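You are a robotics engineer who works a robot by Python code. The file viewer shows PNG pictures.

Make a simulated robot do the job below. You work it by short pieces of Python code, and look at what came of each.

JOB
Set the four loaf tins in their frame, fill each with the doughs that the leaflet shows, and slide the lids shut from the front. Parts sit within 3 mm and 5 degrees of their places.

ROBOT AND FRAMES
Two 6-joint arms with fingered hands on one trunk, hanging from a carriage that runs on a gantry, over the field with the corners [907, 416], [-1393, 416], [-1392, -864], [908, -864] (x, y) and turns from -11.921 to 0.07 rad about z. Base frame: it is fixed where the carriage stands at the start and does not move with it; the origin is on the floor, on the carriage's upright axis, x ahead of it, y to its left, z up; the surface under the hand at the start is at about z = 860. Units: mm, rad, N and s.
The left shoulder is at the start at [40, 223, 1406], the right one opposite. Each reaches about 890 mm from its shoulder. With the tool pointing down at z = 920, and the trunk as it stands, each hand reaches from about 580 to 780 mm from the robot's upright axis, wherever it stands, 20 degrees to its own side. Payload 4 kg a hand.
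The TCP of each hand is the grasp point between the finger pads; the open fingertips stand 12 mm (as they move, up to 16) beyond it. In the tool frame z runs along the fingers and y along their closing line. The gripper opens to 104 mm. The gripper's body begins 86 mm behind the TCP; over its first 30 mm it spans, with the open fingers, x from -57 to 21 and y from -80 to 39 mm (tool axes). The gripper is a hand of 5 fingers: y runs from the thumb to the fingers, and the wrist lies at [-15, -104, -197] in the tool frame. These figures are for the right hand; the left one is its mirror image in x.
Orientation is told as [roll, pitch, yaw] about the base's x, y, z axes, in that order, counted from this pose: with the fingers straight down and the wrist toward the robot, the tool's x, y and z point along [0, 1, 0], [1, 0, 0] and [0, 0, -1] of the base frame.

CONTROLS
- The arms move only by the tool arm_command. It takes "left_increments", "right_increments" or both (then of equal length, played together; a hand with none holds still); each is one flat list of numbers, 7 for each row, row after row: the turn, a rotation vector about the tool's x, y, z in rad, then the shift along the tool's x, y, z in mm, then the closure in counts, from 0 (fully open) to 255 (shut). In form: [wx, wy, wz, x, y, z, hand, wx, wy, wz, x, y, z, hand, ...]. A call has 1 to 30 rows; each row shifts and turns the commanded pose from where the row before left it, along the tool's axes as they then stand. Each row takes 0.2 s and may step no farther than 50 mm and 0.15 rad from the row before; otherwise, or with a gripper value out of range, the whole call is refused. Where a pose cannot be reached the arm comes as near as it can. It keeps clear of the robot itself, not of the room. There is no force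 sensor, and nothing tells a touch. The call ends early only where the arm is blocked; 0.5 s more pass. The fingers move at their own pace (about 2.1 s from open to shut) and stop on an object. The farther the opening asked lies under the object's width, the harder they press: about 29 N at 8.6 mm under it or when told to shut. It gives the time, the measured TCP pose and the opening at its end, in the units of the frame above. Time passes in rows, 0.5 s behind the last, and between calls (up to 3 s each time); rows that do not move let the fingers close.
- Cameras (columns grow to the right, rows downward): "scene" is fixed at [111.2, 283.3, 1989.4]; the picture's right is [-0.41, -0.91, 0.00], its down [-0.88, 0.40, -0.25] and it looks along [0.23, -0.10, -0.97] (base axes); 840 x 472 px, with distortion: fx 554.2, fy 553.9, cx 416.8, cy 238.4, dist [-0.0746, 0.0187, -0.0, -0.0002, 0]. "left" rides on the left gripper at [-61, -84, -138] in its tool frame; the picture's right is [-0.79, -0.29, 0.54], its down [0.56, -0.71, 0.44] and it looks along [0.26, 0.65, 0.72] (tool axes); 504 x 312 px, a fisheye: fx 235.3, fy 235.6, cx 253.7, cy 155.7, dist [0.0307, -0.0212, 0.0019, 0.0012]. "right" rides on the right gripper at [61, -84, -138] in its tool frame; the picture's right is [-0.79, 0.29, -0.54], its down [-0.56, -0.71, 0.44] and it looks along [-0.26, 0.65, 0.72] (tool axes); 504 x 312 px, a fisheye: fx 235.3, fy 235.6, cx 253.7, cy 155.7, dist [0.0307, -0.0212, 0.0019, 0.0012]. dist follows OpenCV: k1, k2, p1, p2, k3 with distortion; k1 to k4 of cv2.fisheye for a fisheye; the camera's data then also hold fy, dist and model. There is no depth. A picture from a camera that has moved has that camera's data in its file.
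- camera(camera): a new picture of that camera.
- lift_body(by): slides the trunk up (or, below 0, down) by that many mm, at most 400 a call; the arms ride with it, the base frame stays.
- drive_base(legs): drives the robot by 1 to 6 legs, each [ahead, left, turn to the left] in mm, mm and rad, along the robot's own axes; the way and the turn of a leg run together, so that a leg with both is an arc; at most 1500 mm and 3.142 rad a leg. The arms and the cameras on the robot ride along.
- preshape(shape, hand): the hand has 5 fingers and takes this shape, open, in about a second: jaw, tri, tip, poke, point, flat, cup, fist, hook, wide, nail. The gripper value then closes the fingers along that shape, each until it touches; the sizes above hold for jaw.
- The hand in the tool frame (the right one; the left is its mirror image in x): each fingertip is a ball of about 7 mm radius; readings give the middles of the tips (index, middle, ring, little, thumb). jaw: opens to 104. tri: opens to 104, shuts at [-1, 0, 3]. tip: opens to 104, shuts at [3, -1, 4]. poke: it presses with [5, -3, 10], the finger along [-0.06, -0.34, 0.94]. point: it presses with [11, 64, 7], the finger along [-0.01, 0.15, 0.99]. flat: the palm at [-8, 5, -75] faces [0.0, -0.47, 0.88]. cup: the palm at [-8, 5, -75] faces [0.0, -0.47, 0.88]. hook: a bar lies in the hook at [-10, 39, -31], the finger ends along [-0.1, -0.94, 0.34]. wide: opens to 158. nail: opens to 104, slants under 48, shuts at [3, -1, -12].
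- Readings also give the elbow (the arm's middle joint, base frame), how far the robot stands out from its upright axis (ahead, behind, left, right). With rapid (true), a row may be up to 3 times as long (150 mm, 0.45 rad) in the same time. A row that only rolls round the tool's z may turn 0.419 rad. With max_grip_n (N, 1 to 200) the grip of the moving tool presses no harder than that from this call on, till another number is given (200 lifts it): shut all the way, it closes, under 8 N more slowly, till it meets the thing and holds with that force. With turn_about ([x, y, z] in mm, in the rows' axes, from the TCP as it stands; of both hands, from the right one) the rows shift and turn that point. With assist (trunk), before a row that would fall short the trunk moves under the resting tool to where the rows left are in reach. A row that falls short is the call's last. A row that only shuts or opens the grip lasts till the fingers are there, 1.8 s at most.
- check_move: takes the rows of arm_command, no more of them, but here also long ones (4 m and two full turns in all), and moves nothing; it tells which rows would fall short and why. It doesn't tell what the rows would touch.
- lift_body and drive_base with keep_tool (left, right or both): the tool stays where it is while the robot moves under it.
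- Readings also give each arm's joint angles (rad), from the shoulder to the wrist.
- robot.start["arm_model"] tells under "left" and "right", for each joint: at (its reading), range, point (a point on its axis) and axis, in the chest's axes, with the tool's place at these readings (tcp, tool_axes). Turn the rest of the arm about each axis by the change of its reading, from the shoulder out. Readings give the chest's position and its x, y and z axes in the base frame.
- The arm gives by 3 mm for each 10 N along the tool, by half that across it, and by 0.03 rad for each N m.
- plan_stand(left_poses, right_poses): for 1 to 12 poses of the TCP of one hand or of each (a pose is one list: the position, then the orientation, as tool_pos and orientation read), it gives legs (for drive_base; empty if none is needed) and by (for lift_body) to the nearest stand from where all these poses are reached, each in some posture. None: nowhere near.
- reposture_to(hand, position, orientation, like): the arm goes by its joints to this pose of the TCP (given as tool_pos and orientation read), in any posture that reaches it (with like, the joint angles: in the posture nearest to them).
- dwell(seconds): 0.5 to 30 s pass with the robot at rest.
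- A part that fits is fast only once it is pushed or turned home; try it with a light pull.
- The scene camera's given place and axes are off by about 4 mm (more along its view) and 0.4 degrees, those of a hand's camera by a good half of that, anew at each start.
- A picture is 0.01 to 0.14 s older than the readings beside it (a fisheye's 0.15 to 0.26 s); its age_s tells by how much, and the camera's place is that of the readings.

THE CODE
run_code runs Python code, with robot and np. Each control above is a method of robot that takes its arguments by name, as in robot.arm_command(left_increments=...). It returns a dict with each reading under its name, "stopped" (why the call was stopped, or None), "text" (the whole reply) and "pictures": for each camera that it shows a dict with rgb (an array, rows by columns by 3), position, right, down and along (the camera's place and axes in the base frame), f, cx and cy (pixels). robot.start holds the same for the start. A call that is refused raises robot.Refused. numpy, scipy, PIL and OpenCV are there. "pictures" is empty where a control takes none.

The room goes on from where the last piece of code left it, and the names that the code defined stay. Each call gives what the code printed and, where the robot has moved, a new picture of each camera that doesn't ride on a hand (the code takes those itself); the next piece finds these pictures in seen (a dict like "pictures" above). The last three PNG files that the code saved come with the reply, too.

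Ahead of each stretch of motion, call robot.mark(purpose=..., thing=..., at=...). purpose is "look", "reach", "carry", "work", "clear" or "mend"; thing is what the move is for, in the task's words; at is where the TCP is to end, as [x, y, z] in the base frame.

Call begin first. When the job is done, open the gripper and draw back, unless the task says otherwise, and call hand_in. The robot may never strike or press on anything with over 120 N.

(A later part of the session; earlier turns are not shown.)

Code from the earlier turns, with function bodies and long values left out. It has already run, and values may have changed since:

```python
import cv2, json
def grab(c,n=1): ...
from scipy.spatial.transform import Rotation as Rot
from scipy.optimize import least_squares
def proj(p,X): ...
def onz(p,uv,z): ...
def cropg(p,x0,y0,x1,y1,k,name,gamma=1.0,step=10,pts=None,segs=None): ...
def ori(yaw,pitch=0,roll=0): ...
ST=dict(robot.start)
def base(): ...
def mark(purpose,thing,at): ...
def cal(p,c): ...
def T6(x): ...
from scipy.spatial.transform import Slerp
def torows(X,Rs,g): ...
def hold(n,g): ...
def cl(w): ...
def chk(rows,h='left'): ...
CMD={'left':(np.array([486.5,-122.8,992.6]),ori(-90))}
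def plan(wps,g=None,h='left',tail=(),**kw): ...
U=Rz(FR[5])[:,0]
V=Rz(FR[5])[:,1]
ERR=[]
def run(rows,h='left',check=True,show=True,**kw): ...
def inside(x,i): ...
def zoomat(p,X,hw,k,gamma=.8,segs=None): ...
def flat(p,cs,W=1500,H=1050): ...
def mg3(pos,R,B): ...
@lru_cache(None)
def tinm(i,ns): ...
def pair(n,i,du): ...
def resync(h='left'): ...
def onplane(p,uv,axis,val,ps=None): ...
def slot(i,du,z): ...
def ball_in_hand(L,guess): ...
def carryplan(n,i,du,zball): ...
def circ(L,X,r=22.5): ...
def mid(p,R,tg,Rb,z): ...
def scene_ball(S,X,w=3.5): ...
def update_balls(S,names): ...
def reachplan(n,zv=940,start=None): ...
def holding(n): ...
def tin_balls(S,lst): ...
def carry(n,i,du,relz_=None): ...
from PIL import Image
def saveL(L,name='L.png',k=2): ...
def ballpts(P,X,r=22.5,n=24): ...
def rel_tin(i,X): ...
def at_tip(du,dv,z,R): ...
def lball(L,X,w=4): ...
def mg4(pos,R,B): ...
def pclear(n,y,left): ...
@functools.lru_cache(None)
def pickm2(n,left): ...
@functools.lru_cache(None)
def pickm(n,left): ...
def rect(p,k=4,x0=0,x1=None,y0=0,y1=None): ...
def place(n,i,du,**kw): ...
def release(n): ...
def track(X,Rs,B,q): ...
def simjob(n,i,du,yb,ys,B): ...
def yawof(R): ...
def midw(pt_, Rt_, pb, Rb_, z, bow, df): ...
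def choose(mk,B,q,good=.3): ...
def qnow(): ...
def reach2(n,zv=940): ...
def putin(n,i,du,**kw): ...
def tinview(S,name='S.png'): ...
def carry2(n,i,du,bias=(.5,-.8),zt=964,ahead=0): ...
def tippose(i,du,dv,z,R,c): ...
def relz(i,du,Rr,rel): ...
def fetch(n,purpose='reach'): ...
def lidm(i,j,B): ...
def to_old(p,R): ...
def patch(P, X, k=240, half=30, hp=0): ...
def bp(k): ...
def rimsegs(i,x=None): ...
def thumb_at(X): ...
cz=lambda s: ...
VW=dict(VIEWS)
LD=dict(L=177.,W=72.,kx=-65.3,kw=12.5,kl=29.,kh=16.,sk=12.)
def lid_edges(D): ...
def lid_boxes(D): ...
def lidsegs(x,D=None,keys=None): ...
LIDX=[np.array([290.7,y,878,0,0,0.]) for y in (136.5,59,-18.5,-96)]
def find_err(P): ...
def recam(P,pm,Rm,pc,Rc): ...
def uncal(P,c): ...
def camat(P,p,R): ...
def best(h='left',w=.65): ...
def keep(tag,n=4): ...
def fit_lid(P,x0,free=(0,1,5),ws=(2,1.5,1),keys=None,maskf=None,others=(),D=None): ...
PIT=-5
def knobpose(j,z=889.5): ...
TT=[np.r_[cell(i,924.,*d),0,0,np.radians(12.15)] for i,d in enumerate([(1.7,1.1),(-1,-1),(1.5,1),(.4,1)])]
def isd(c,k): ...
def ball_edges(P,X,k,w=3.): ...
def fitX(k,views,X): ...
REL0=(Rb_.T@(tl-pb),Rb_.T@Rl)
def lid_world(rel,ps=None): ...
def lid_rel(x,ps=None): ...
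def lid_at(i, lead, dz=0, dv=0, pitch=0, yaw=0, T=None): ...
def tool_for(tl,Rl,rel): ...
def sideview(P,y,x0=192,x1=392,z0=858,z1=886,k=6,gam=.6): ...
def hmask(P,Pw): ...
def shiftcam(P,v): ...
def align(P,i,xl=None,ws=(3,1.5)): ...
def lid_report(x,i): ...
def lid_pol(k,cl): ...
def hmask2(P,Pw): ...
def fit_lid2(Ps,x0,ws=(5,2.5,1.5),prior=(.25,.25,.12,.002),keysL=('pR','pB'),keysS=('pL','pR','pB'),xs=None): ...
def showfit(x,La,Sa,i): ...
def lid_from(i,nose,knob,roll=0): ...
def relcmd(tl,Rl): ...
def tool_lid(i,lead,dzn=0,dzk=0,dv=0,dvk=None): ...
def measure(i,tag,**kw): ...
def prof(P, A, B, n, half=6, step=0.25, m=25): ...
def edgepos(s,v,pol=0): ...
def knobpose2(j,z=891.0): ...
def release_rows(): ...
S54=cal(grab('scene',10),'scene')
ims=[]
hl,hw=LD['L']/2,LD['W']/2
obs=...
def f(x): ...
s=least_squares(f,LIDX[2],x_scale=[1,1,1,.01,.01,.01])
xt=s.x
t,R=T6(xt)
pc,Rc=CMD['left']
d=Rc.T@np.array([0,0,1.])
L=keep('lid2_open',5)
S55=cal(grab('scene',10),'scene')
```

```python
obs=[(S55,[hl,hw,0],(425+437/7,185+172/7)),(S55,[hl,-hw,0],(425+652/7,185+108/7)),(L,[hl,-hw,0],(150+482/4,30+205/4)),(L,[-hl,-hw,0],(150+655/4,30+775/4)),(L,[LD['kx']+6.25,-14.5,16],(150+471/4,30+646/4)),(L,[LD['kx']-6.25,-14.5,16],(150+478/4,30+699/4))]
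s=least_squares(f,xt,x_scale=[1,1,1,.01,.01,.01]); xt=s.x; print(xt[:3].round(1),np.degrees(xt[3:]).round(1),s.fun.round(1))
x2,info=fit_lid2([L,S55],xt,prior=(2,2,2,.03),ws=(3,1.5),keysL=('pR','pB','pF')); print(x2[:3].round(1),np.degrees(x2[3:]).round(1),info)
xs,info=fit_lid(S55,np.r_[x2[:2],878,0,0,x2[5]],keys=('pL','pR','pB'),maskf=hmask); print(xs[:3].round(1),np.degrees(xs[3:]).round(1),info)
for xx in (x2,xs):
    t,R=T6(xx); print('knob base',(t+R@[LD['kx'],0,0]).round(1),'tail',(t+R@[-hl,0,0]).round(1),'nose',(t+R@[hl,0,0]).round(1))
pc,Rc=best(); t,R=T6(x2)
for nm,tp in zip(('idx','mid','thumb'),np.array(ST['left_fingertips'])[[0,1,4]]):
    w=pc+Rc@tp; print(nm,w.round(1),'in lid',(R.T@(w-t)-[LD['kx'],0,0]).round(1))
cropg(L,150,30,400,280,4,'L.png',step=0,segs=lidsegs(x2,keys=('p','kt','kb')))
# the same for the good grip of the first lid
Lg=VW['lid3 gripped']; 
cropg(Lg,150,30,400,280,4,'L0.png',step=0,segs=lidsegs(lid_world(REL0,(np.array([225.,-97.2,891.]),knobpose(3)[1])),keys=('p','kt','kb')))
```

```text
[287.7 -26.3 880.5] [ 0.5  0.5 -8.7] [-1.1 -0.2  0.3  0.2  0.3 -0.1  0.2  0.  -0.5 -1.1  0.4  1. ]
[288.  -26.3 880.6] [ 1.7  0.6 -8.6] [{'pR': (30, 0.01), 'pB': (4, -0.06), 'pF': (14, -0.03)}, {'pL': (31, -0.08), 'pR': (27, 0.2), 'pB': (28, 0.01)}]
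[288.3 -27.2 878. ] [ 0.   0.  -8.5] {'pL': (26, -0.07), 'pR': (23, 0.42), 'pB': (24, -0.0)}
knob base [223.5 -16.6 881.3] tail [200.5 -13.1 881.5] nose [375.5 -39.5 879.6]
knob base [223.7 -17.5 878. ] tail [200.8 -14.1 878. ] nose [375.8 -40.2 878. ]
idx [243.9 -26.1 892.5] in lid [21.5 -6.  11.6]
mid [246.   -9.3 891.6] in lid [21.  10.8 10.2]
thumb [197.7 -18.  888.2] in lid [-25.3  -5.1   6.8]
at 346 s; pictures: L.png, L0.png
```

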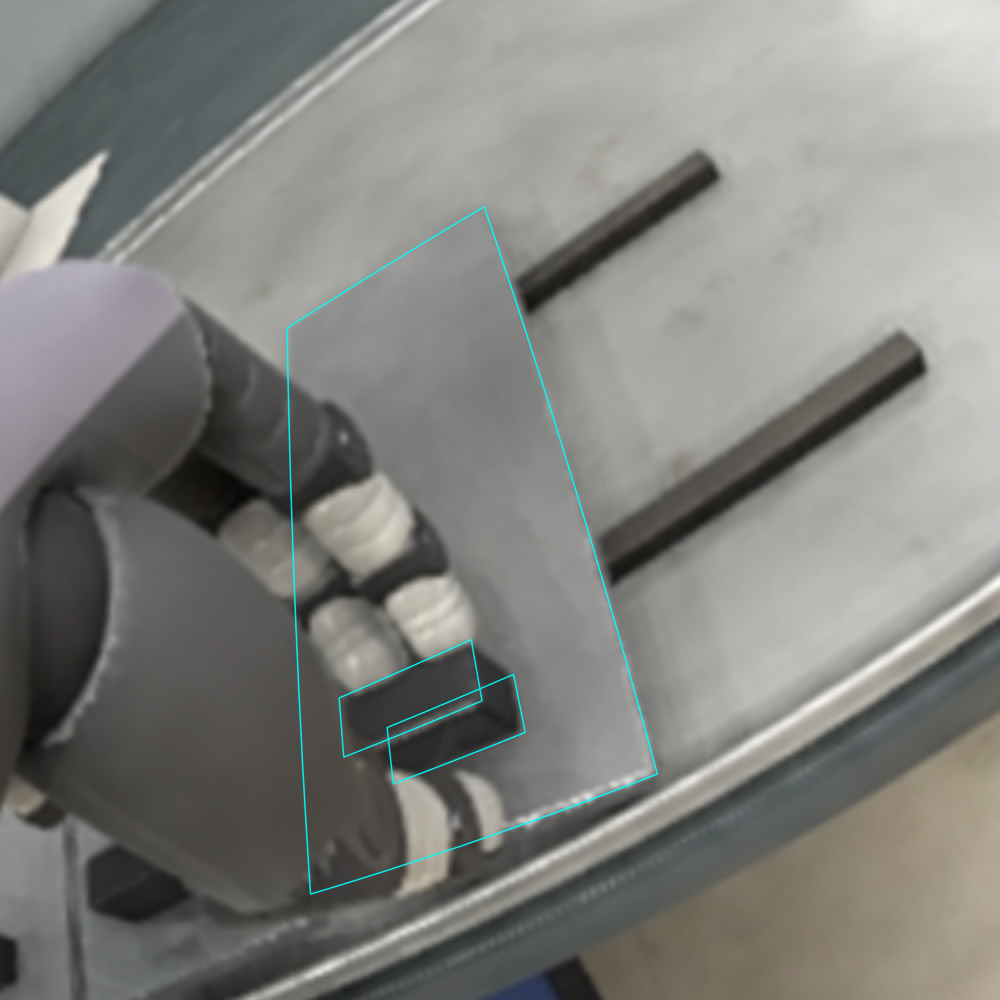

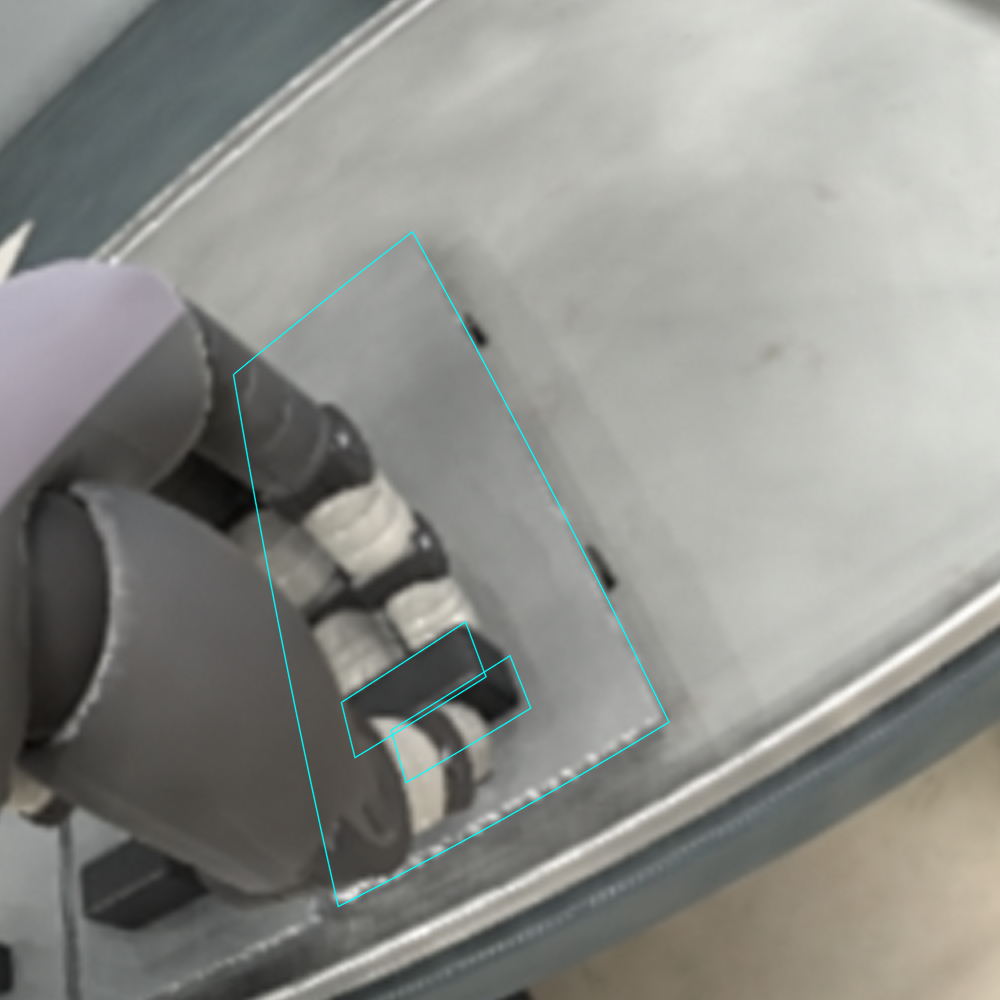

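```python
kn=np.array([223.6,-17.0]); yaw=-8.5; Rk=ori(yaw,PIT); e=np.array([np.cos(np.radians(yaw)),np.sin(np.radians(yaw))]); n=np.array([-e[1],e[0]])
xy=kn-.6*e-.8*n
pc,Rc=CMD['left']
X=np.array([pc,np.r_[(pc[:2]+xy)/2,893.5],np.r_[xy,893.3],np.r_[xy,891.6]]); Rs=Slerp([0,1],Rot.from_matrix([Rc,Rk]))([0,.5,1,1]).as_matrix()
rows=torows(X,Rs,[cl(24),cl(17),cl(17)])+hold(2,255)
print(chk(rows)[0]); mark('mend','lid',X[-1])
r=run(rows)
print(ST['left_fingertips'])
L=keep('lid2_grip2',5); S56=cal(grab('scene',10),'scene')
x2,info=fit_lid2([L,S56],x2,prior=(2,2,2,.03),ws=(6,3,1.5),keysL=('pR','pB','pF')); print(x2[:3].round(1),np.degrees(x2[3:]).round(1),info)
cropg(L,150,30,400,280,4,'L.png',step=0,segs=lidsegs(x2,keys=('p','kt')))
cropg(S56,425,185,565,320,7,'S.png',step=0,segs=lidsegs(x2,keys=('p',)))
```

```text
True
t 347.5 L [222.7, -18.4, 890.8] [ 0.   -4.87 -8.59] w 14.9 q [ 0.403  0.005  1.091 -0.525 -0.951  0.859]
   rows 5 meas-cmd [-0.2 -0.7 -0.8] [ 0.02  0.13 -0.09]
[[-7.0, 13.2, 2.4], [9.6, 14.1, 2.4], [26.5, -6.3, -60.2], [41.8, -9.3, -66.2], [-0.4, -10.6, 2.1]]
[288.7 -27.8 879.7] [  1.8   0.2 -10.6] [{'pR': (27, 0.06), 'pB': (7, -0.06), 'pF': (17, 0.08)}, {'pL': (28, -0.1), 'pR': (26, 0.1), 'pB': (28, -0.01)}]
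at 348 s; pictures: scene, L.png, S.png
```

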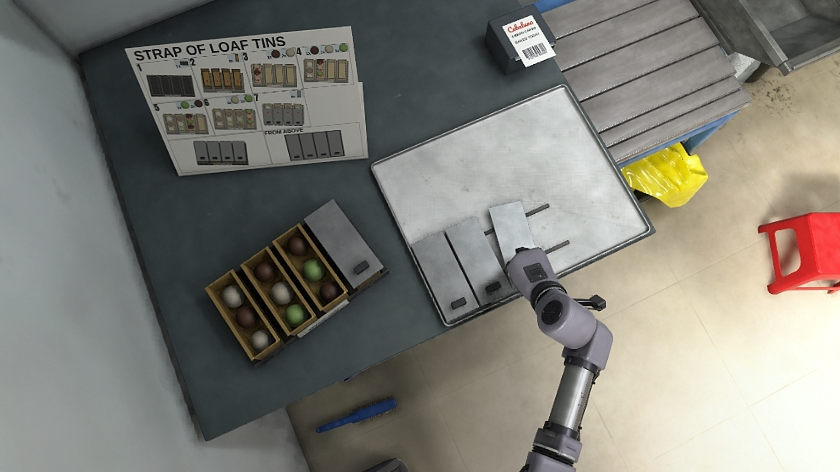

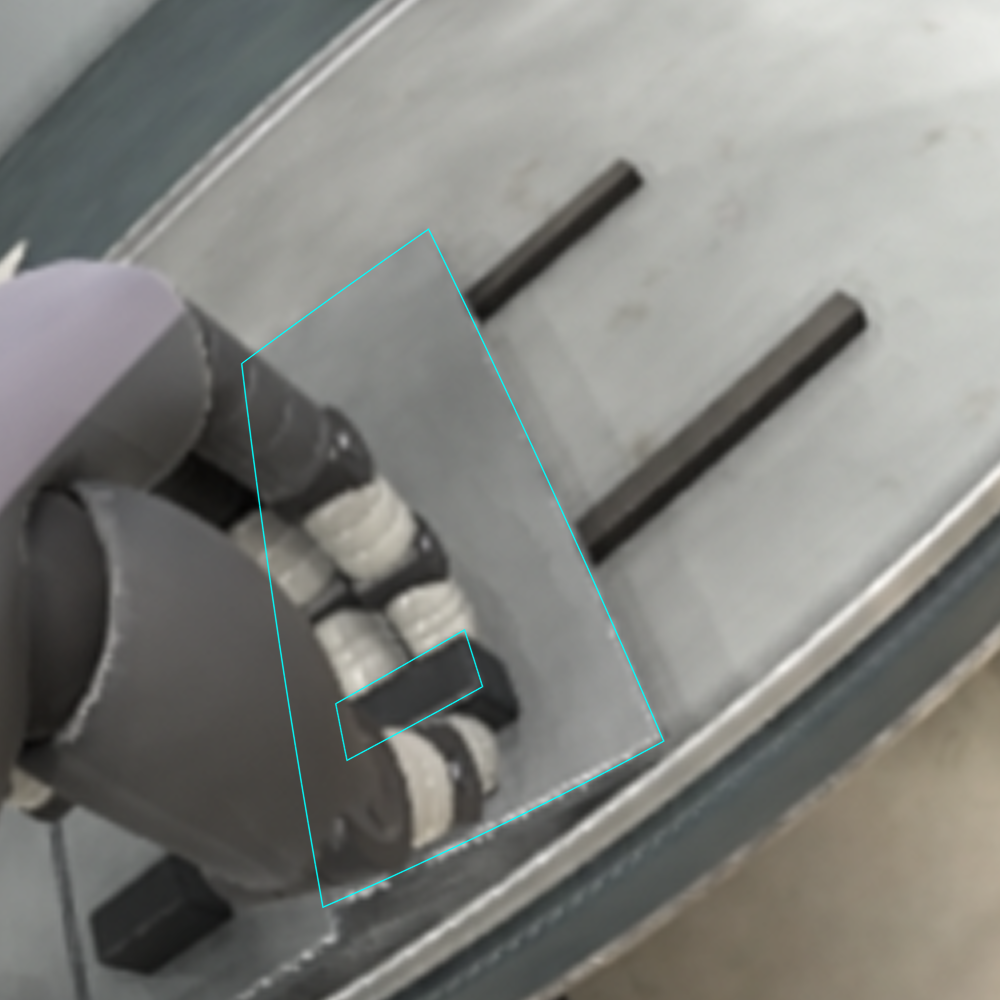

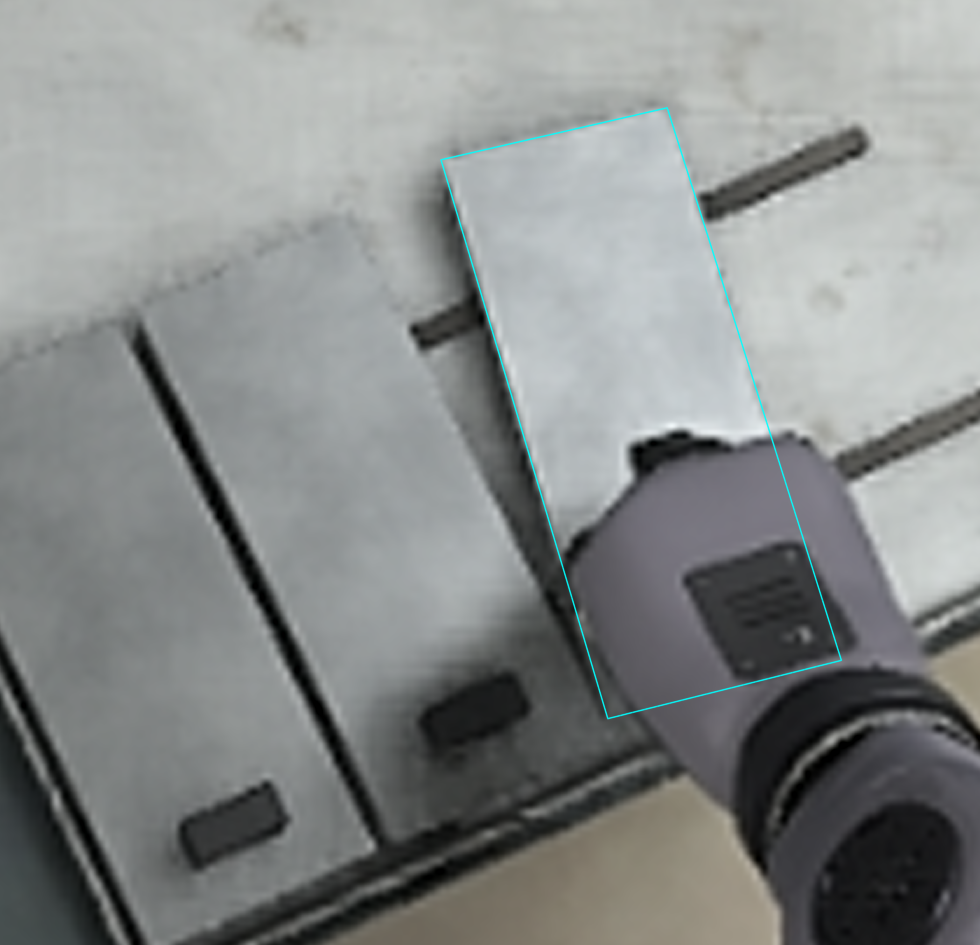

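```python
xs,info=fit_lid(S56,np.r_[x2[:2],878.7,0,0,x2[5]],keys=('pL','pR','pB'),maskf=hmask); print(xs[:3].round(1),np.degrees(xs[3:]).round(1),info)
t,R=T6(xs); RELC=relcmd(t,R); print(RELC)
pc,Rc=CMD['left']
pre=tool_lid(2,-7,dzn=8,dzk=7,dv=-2,dvk=0); print(pre[0].round(1))
Rm=lambda a:Slerp([0,1],Rot.from_matrix([Rc,pre[1]]))(a).as_matrix()
wps=[(pc+[0,0,42],Rc),(np.array([205,90,958.]),Rm(.3)),(np.r_[pre[0][:2]-V[:2]*50-U[:2]*6,958],Rm(.92)),pre]
rows,X,Rs=plan(wps,255,v=38,v0=8,v1=6,acc=8,tail=(.6,))
m,Q=track(X,Rs,base(),qnow()); print(len(rows),chk(rows)[0],m.min(0).round(2))
for x_,R_ in zip(X,Rs):
    xl=lid_world(RELC,(x_,R_)); t,R=T6(xl); cs=[t+R@[hl,s*hw,-7] for s in (1,-1)]
    print(x_.round(0),[(round(float((c-TT[3][:3])@U+88.5),0),round(float((c-TT[3][:3])@V),0),round(c[2],0)) for c in cs])
# the slide
Xs=[tool_lid(2,l) for l in (0,40,80,120,177)]; m,Q=track([a for a,b in Xs],[b for a,b in Xs],base(),Q[-1]); print(m.round(2))
```

```text
[288.8 -28.  878.7] [  0.    0.  -10.7] {'pL': (24, -0.18), 'pR': (22, 0.32), 'pB': (24, -0.0)}
(array([-0.479, 65.375, 18.669]), array([[-0.038,  0.999,  0.   ],
       [ 0.995,  0.038,  0.087],
       [ 0.087,  0.003, -0.996]]))
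[168.9 324.9 946.4]
15 True [9.   0.43 0.78 0.8  0.8 ]
[223. -18. 892.] [(-20.0, -294.0, np.float64(872.0)), (-48.0, -360.0, np.float64(872.0))]
[223. -18. 900.] [(-20.0, -293.0, np.float64(880.0)), (-48.0, -360.0, np.float64(880.0))]
[222. -15. 915.] [(-20.0, -290.0, np.float64(895.0)), (-48.0, -357.0, np.float64(895.0))]
[220.  -1. 934.] [(-19.0, -273.0, np.float64(914.0)), (-46.0, -341.0, np.float64(914.0))]
[215.  29. 944.] [(-17.0, -238.0, np.float64(924.0)), (-42.0, -307.0, np.float64(924.0))]
[209.  65. 952.] [(-15.0, -196.0, np.float64(932.0)), (-37.0, -265.0, np.float64(932.0))]
[203. 102. 957.] [(-13.0, -151.0, np.float64(937.0)), (-32.0, -221.0, np.float64(937.0))]
[197. 139. 958.] [(-11.0, -106.0, np.float64(939.0)), (-27.0, -176.0, np.float64(939.0))]
[190. 177. 958.] [(-10.0, -60.0, np.float64(939.0)), (-22.0, -132.0, np.float64(939.0))]
[184. 214. 958.] [(-9.0, -15.0, np.float64(939.0)), (-18.0, -87.0, np.float64(939.0))]
[178. 251. 958.] [(-9.0, 30.0, np.float64(939.0)), (-14.0, -42.0, np.float64(939.0))]
[173. 281. 955.] [(-7.0, 65.0, np.float64(936.0)), (-10.0, -7.0, np.float64(936.0))]
[171. 304. 951.] [(-6.0, 91.0, np.float64(932.0)), (-8.0, 18.0, np.float64(932.0))]
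[169. 318. 948.] [(-4.0, 107.0, np.float64(929.0)), (-5.0, 34.0, np.float64(929.0))]
[169. 322. 947.] [(-4.0, 111.0, np.float64(928.0)), (-5.0, 39.0, np.float64(928.0))]
[169. 325. 946.] [(-4.0, 114.0, np.float64(928.0)), (-5.0, 42.0, np.float64(928.0))]
[[9.   1.93 1.65 1.11 1.14]
 [9.   2.05 1.54 1.05 1.35]
 [9.   2.1  1.42 0.99 1.59]
 [9.   2.1  1.28 0.93 1.86]
 [9.   2.05 1.04 0.84 2.04]]
at 348 s; pictures: scene
```

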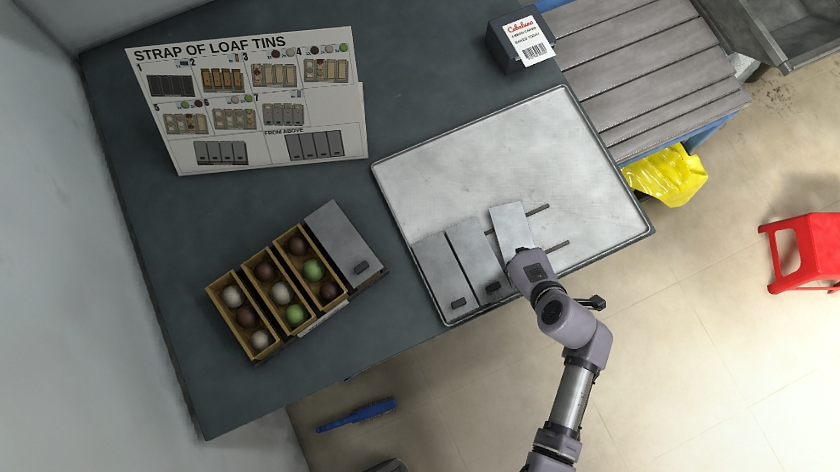

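```python
mark('carry','lid',pre[0])
r=run(rows+hold(1,255))
print(ST['left_fingertips'])
xx,La,Sa=measure(2,'lid2_pre_tin',ws=(8,4,2,1.5))
```

```text
t 350.9 L [168.9, 325.1, 945.7] [-0.17 -5.1  13.29] w 10.1 q [-0.529  0.787  1.984 -0.082 -1.257  1.557]
   rows 16 meas-cmd [ 0.   0.2 -0.7] [-0.22  0.23 -0.32]
[[-7.6, 13.2, 4.6], [10.2, 13.0, 3.7], [27.4, -4.7, -65.2], [43.3, -7.6, -70.4], [-1.8, -9.8, 1.9]]
align L [0.26 0.42] {'rimoL': (48, -0.2), 'rimiL': (50, -0.1), 'rimuR': (52, 0.22), 'rimoB': (22, -0.14), 'rimiB': (3, 1.36)}
align S [ 0.021 -0.01 ] {'rimoL': (57, 0.4), 'rimiL': (56, -0.1), 'rimoR': (57, -0.2), 'rimiR': (56, 0.1), 'rimoB': (20, -0.39), 'rimoF': (22, 0.31)}
nose (lead,dv,dz) [-7. -2.  8.] knob [-160.8   -0.     7. ] roll,pitch,yaw [-0.   -0.37 -0.75]
nose (lead,dv,dz) [-7.9  6.2  3.9] knob [-161.5   -0.6    7. ] roll,pitch,yaw [0.04 1.13 2.56]
[{'pR': (28, -1.9), 'pB': (20, -0.04)}, {'pL': (32, -0.08), 'pR': (70, 0.12), 'pB': (6, 0.52)}]
nose (lead,dv,dz) [-6.2  6.3 31.8] knob [-157.8   -0.1    7.1] roll,pitch,yaw [-0.01 -9.23  2.43]
nose (lead,dv,dz) [-7.3  2.4  3.8] knob [-161.    -1.9    7. ] roll,pitch,yaw [0.03 1.2  1.61]
at 351 s; pictures: scene, L.png, S.png
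```

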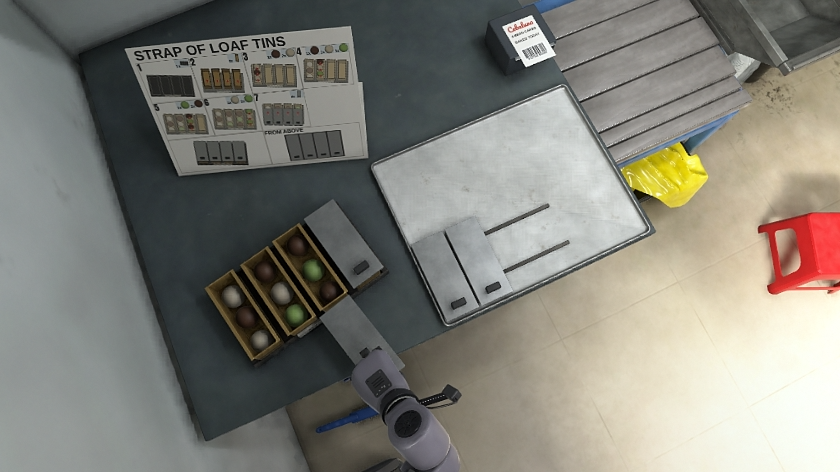

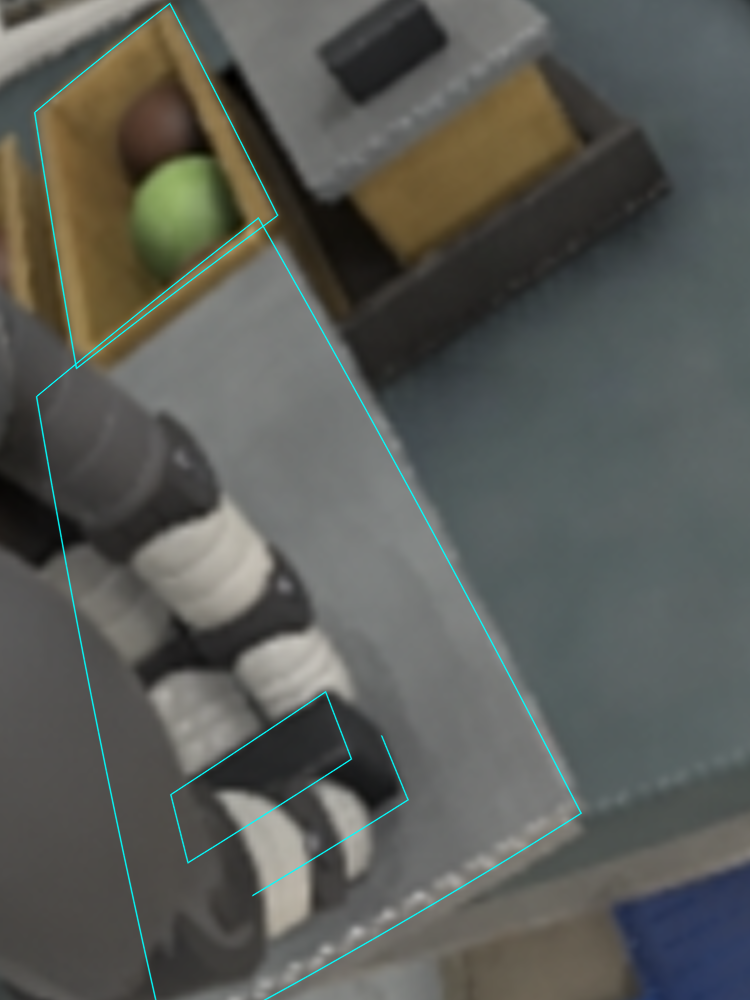

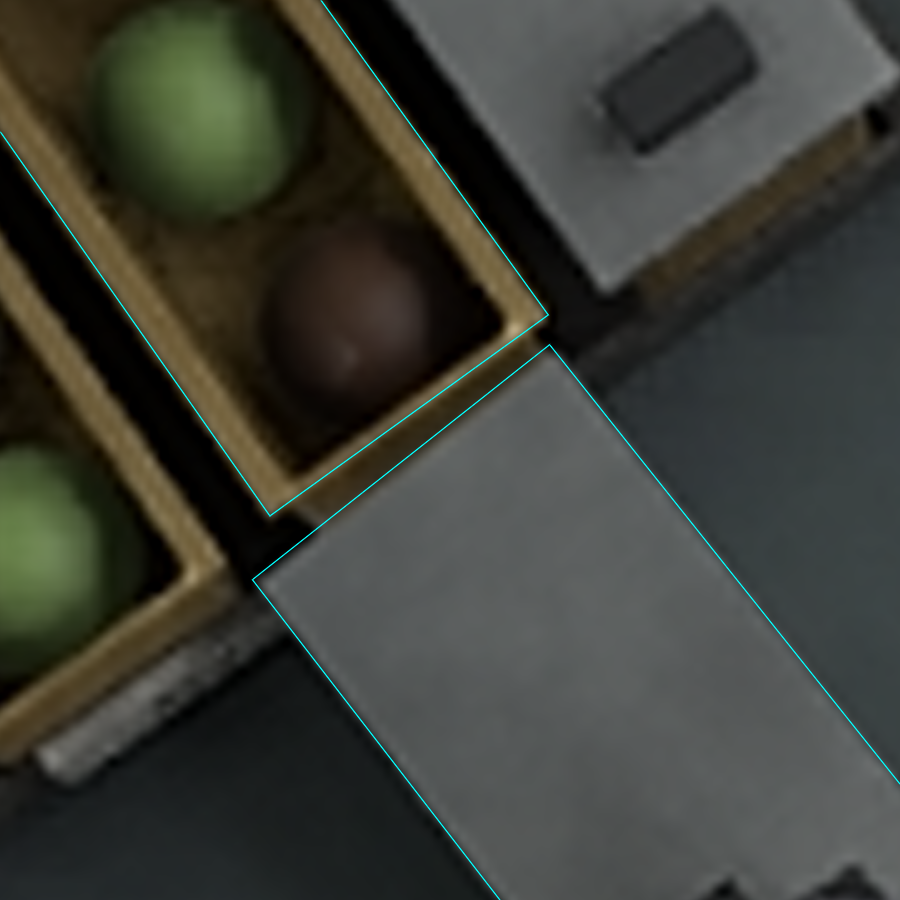

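```python
def x_from(i,nose,knob,roll=0):
    t,R=lid_from(i,nose,knob,roll); return np.r_[t,Rot.from_matrix(R).as_euler('xyz')]
x0=x_from(2,(-7.5,6,-3),(-161,-.5,7))
for Ps in ([La,Sa],[La]):
    x,info=fit_lid2(Ps,x0,prior=(.5,.5,.12,.002),ws=(3,2,1.5)); lid_report(x,2); print(info)
    if len(Ps)==2: xx=x
showfit(xx,La,Sa,2)
ims=[]
for t in ('lid3 gripped','lid3 pre','lid2_grip2','lid2_pre_tin'):
    cropg(VW[t],200,140,340,260,5,'tmp.png',step=0); ims.append(np.array(Image.open('tmp.png')))
Image.fromarray(np.vstack([np.hstack(ims[:2]),np.hstack(ims[2:])])).save('tmp.png')
```

```text
nose (lead,dv,dz) [-7.5  6.8 -4.4] knob [-160.6   -1.6    6.9] roll,pitch,yaw [0.08 4.24 3.11]
[{'pR': (33, -0.69), 'pB': (20, 0.01)}, {'pL': (32, 0.06), 'pR': (70, 0.26), 'pB': (28, -0.01)}]
nose (lead,dv,dz) [-7.6  3.9 -4.2] knob [-160.9   -1.9    7. ] roll,pitch,yaw [0.01 4.18 2.18]
[{'pR': (45, -0.01), 'pB': (21, -0.01)}]
at 351 s; pictures: L.png, S.png, tmp.png
```

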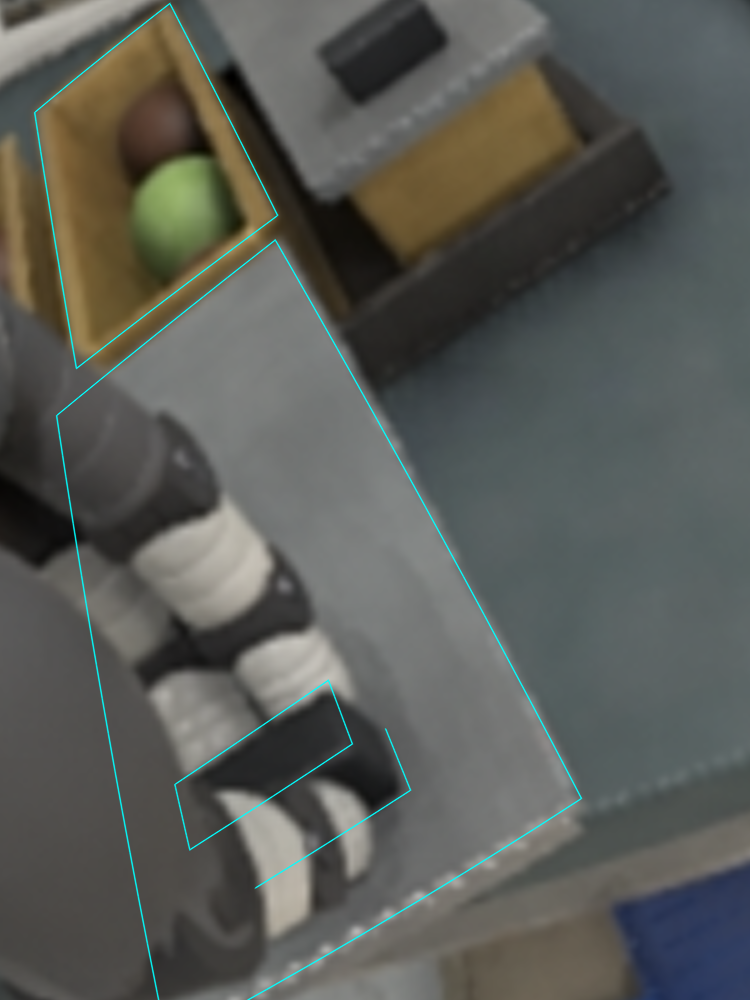

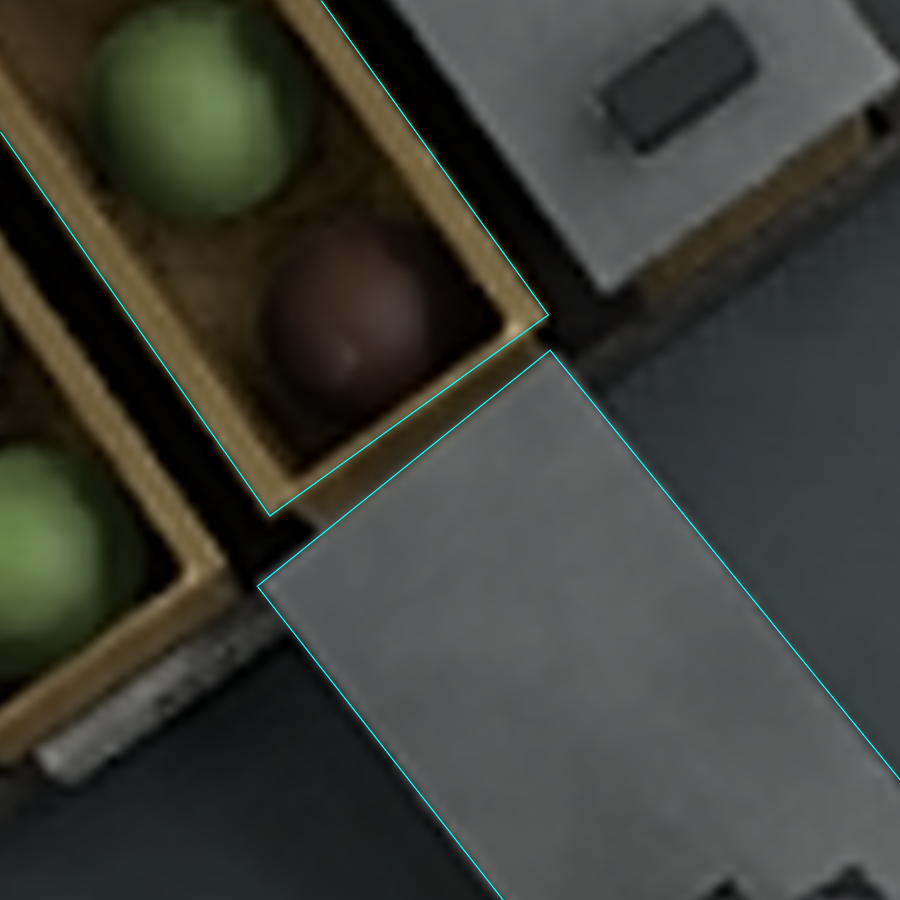

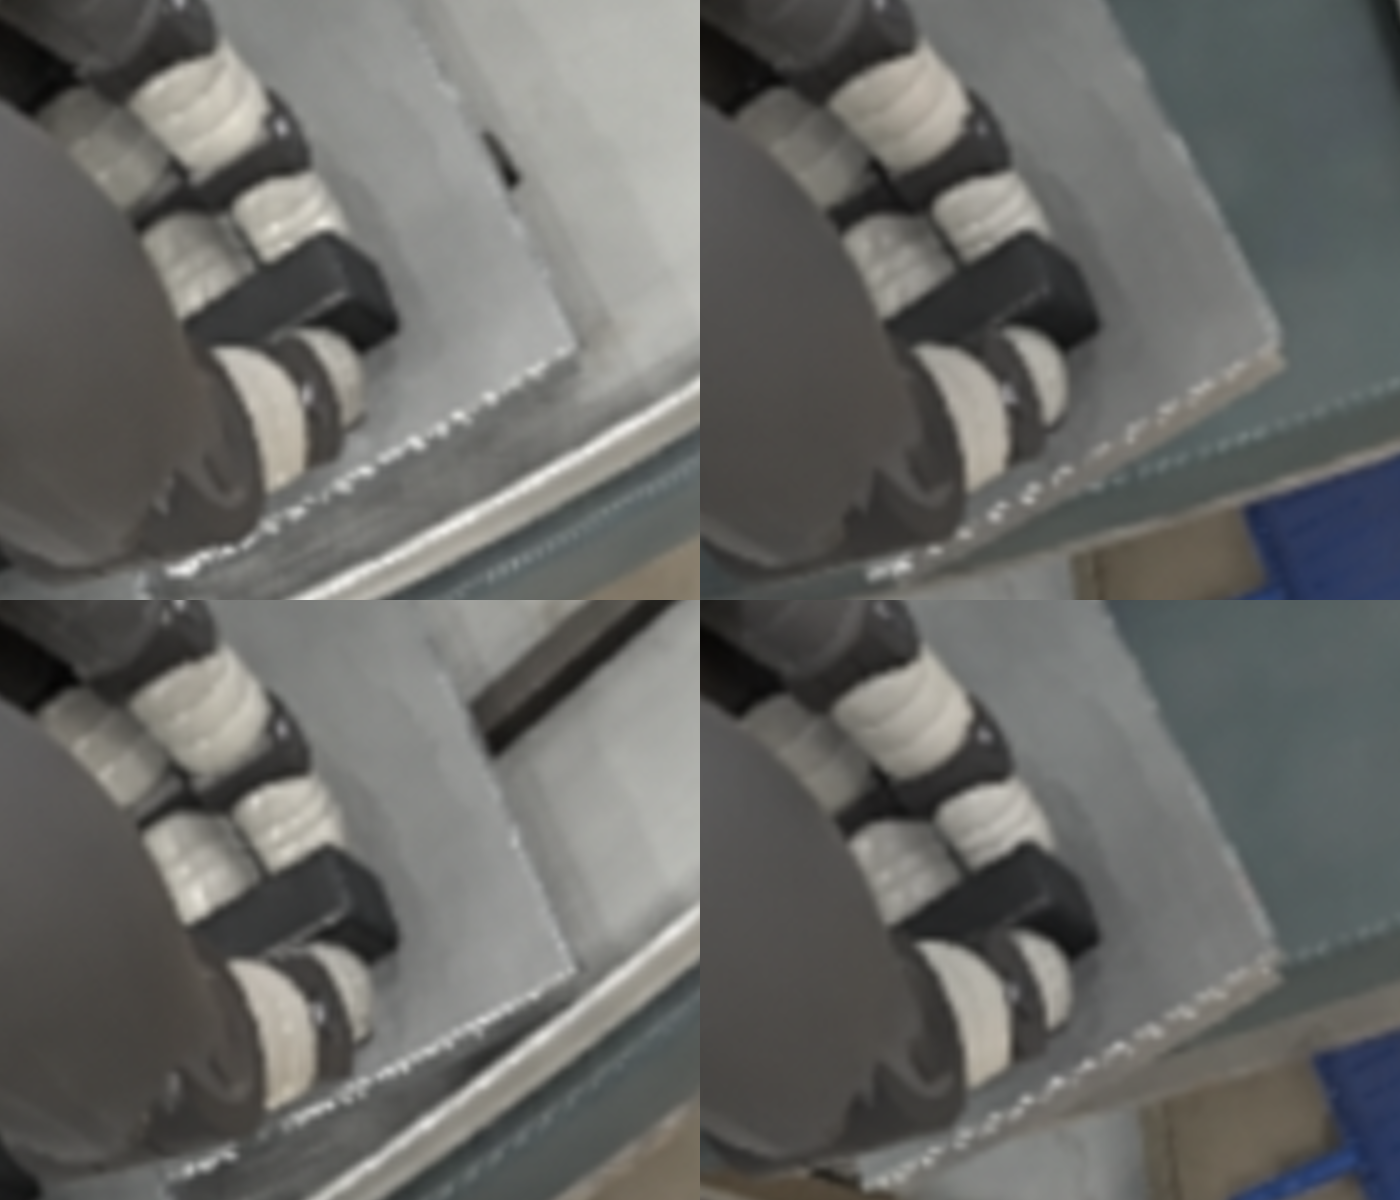

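```python
for pr in ((.5,.5,.12,.002),(1,1,1.5,.002),(1,1,1.5,.03)):
    x,info=fit_lid2([La,Sa],x0,prior=pr,ws=(3,2,1.5),keysL=('pR','pB','pF')); lid_report(x,2); print(info)
xx=x
# knob corner pixels in the hand picture, relative to the earlier lid's
Lp=VW['lid3 pre']
def shift(Pa,Pb,x0,y0,x1,y1):
    a=Pa['rgb'][y0:y1,x0:x1].astype(np.float32).mean(2); b=Pb['rgb'][y0:y1,x0:x1].astype(np.float32).mean(2)
    a=(a-a.mean())/a.std(); b=(b-b.mean())/b.std(); W=np.eye(2,3,dtype=np.float32)
    cc,W=cv2.findTransformECC(a,b,W,cv2.MOTION_TRANSLATION,(3,100,1e-5),None,1); return W[:,2].round(2),round(cc,3)
print('knob vs lid3 pre',shift(Lp,La,258,182,286,208),'vs own grip',shift(VW['lid2_grip2'],La,258,182,286,208))
showfit(xx,La,Sa,2)
```

```text
nose (lead,dv,dz) [-6.8  6.9 -5. ] knob [-159.9   -1.7    7.1] roll,pitch,yaw [0.05 4.49 3.2 ]
[{'pR': (35, -0.53), 'pB': (20, -0.1), 'pF': (19, -0.32)}, {'pL': (32, 0.08), 'pR': (66, 0.33), 'pB': (28, 0.29)}]
nose (lead,dv,dz) [-7.1  6.8 -4.8] knob [-160.2   -1.9    7.6] roll,pitch,yaw [0.08 4.62 3.25]
[{'pR': (36, -0.54), 'pB': (20, -0.09), 'pF': (19, -0.11)}, {'pL': (32, 0.07), 'pR': (63, 0.38), 'pB': (28, 0.18)}]
nose (lead,dv,dz) [-7.2  6.8 -4.4] knob [-160.3   -1.9    8.3] roll,pitch,yaw [1.58 4.76 3.24]
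[{'pR': (43, -0.58), 'pB': (20, -0.1), 'pF': (18, -0.04)}, {'pL': (32, 0.08), 'pR': (64, 0.34), 'pB': (28, 0.09)}]
knob vs lid3 pre (array([0.5 , 2.07], dtype=float32), 0.976) vs own grip (array([ 0.37, -0.63], dtype=float32), 0.96)
at 351 s; pictures: L.png, S.png
```

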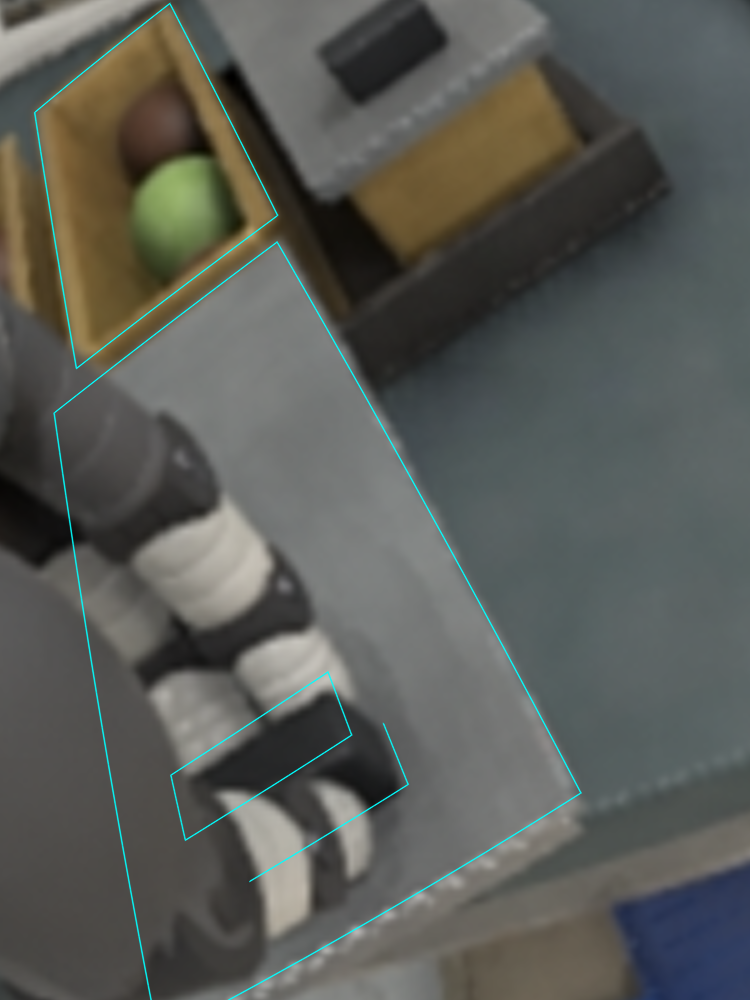

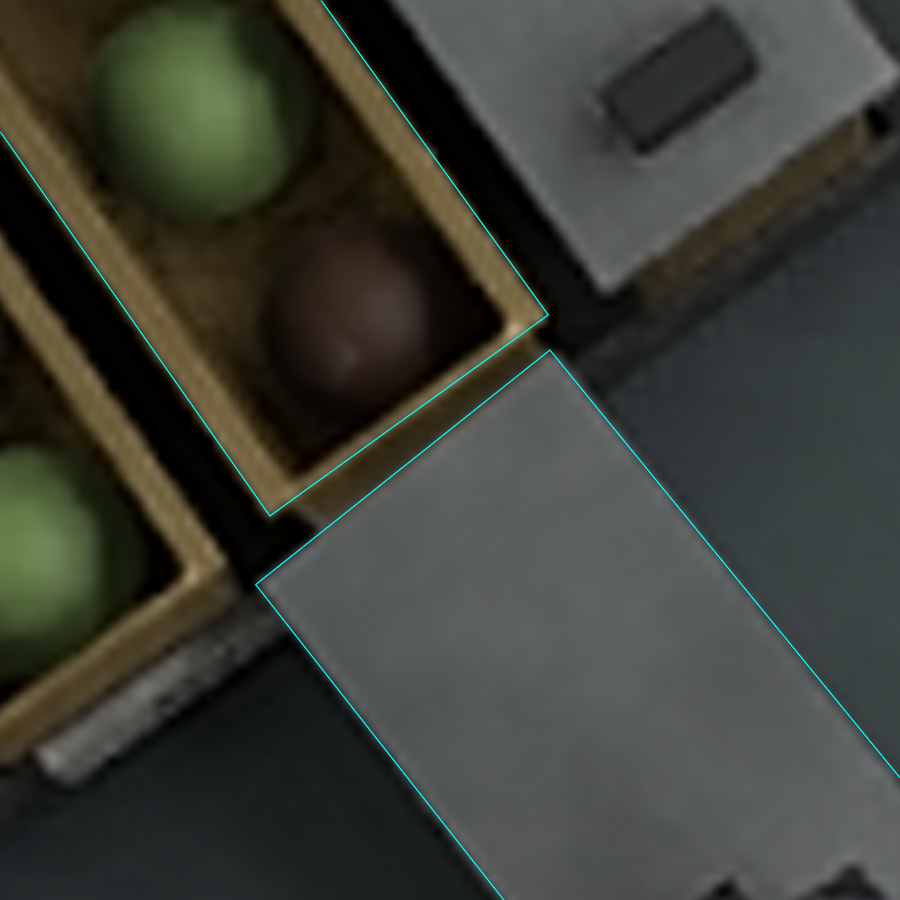

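```python
RELC=relcmd(*lid_from(2,(-7.3,6.5,-5),(-161,-1.2,6.8)))
wps=[tool_lid(2,-5.5,7,3.5,0,-.2),tool_lid(2,4.3,5,1.5,-1.3,0),tool_lid(2,4.5,-1,.3,-1.3,0)]
rows,X,Rs=plan(wps,255,v=9,v0=8,v1=3,acc=6,blend=4,tail=(.6,))
print(len(rows),chk(rows)[0])
for x_,R_ in zip(X,Rs): lid_report(lid_world(RELC,(x_,R_)),2)
mark('carry','lid',wps[-1][0])
r=run(rows+hold(1,255))
print(ST['left_fingertips'])
xx,La,Sa=measure(2,'lid2_on_rim',ws=(5,2.5,1.5))
```

```text
8 True
nose (lead,dv,dz) [-7.3  6.5 -5. ] knob [-160.5   -1.2    6.8] roll,pitch,yaw [-0.    4.38  2.87]
nose (lead,dv,dz) [-6.8  5.4 -2.9] knob [-160.2   -1.     6.2] roll,pitch,yaw [-0.02  3.38  2.37]
nose (lead,dv,dz) [-6.3  3.9 -0.1] knob [-160.    -0.8    5.4] roll,pitch,yaw [-0.03  2.06  1.73]
nose (lead,dv,dz) [-5.9  2.4  2.7] knob [-159.7   -0.5    4.7] roll,pitch,yaw [-0.03  0.74  1.08]
nose (lead,dv,dz) [-5.6  0.8  5.5] knob [-159.4   -0.3    3.9] roll,pitch,yaw [-0.02 -0.58  0.43]
nose (lead,dv,dz) [ 0.2 -0.8  5.8] knob [-153.5   -0.1    2.3] roll,pitch,yaw [ 0.   -1.3  -0.25]
nose (lead,dv,dz) [ 4.4 -1.3  1.4] knob [-149.4   -0.     0.8] roll,pitch,yaw [-0.   -0.24 -0.48]
nose (lead,dv,dz) [ 4.5 -1.3 -0. ] knob [-149.3   -0.     0.5] roll,pitch,yaw [-0.    0.2  -0.48]
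nose (lead,dv,dz) [ 4.5 -1.3 -1. ] knob [-149.3   -0.     0.3] roll,pitch,yaw [-0.    0.48 -0.48]
t 353.1 L [178.5, 327.8, 939.6] [ 0.4  -9.22 10.2 ] w 10.1 q [-0.536  0.756  1.93  -0.187 -1.168  1.541]
   rows 9 meas-cmd [-0.1 -0.5 -0.2] [0.3  0.1  0.01]
[[-7.6, 13.2, 4.6], [10.2, 13.0, 3.7], [27.4, -4.7, -65.2], [43.3, -7.6, -70.4], [-1.8, -9.8, 1.9]]
align L [ 0.15 -0.2 ] {'rimoL': (35, -0.1), 'rimiL': (41, -0.07), 'rimuR': (48, 0.1), 'rimoB': (22, -0.05)}
align S [-0.009  0.009] {'rimoL': (55, 0.4), 'rimiL': (54, -0.1), 'rimoR': (55, -0.2), 'rimiR': (55, 0.1), 'rimoB': (21, -0.0)}
nose (lead,dv,dz) [ 4.5 -1.3 -1. ] knob [-149.3   -0.     0.3] roll,pitch,yaw [ 0.    0.48 -0.48]
nose (lead,dv,dz) [3.4 0.5 1.9] knob [-150.4    0.9    0.3] roll,pitch,yaw [ 0.07 -0.63 -0.13]
[{'pR': (45, -0.34), 'pB': (20, -0.13)}, {'pL': (34, 0.17), 'pR': (70, 0.08), 'pB': (28, 0.09)}]
nose (lead,dv,dz) [ 4.   0.7 -1.6] knob [-149.8    1.2    0.3] roll,pitch,yaw [ 0.02  0.71 -0.2 ]
nose (lead,dv,dz) [ 4.6 -0.9  1.5] knob [-149.2    0.8    0.3] roll,pitch,yaw [ 0.03 -0.43 -0.64]
at 353 s; pictures: scene, L.png, S.png
```

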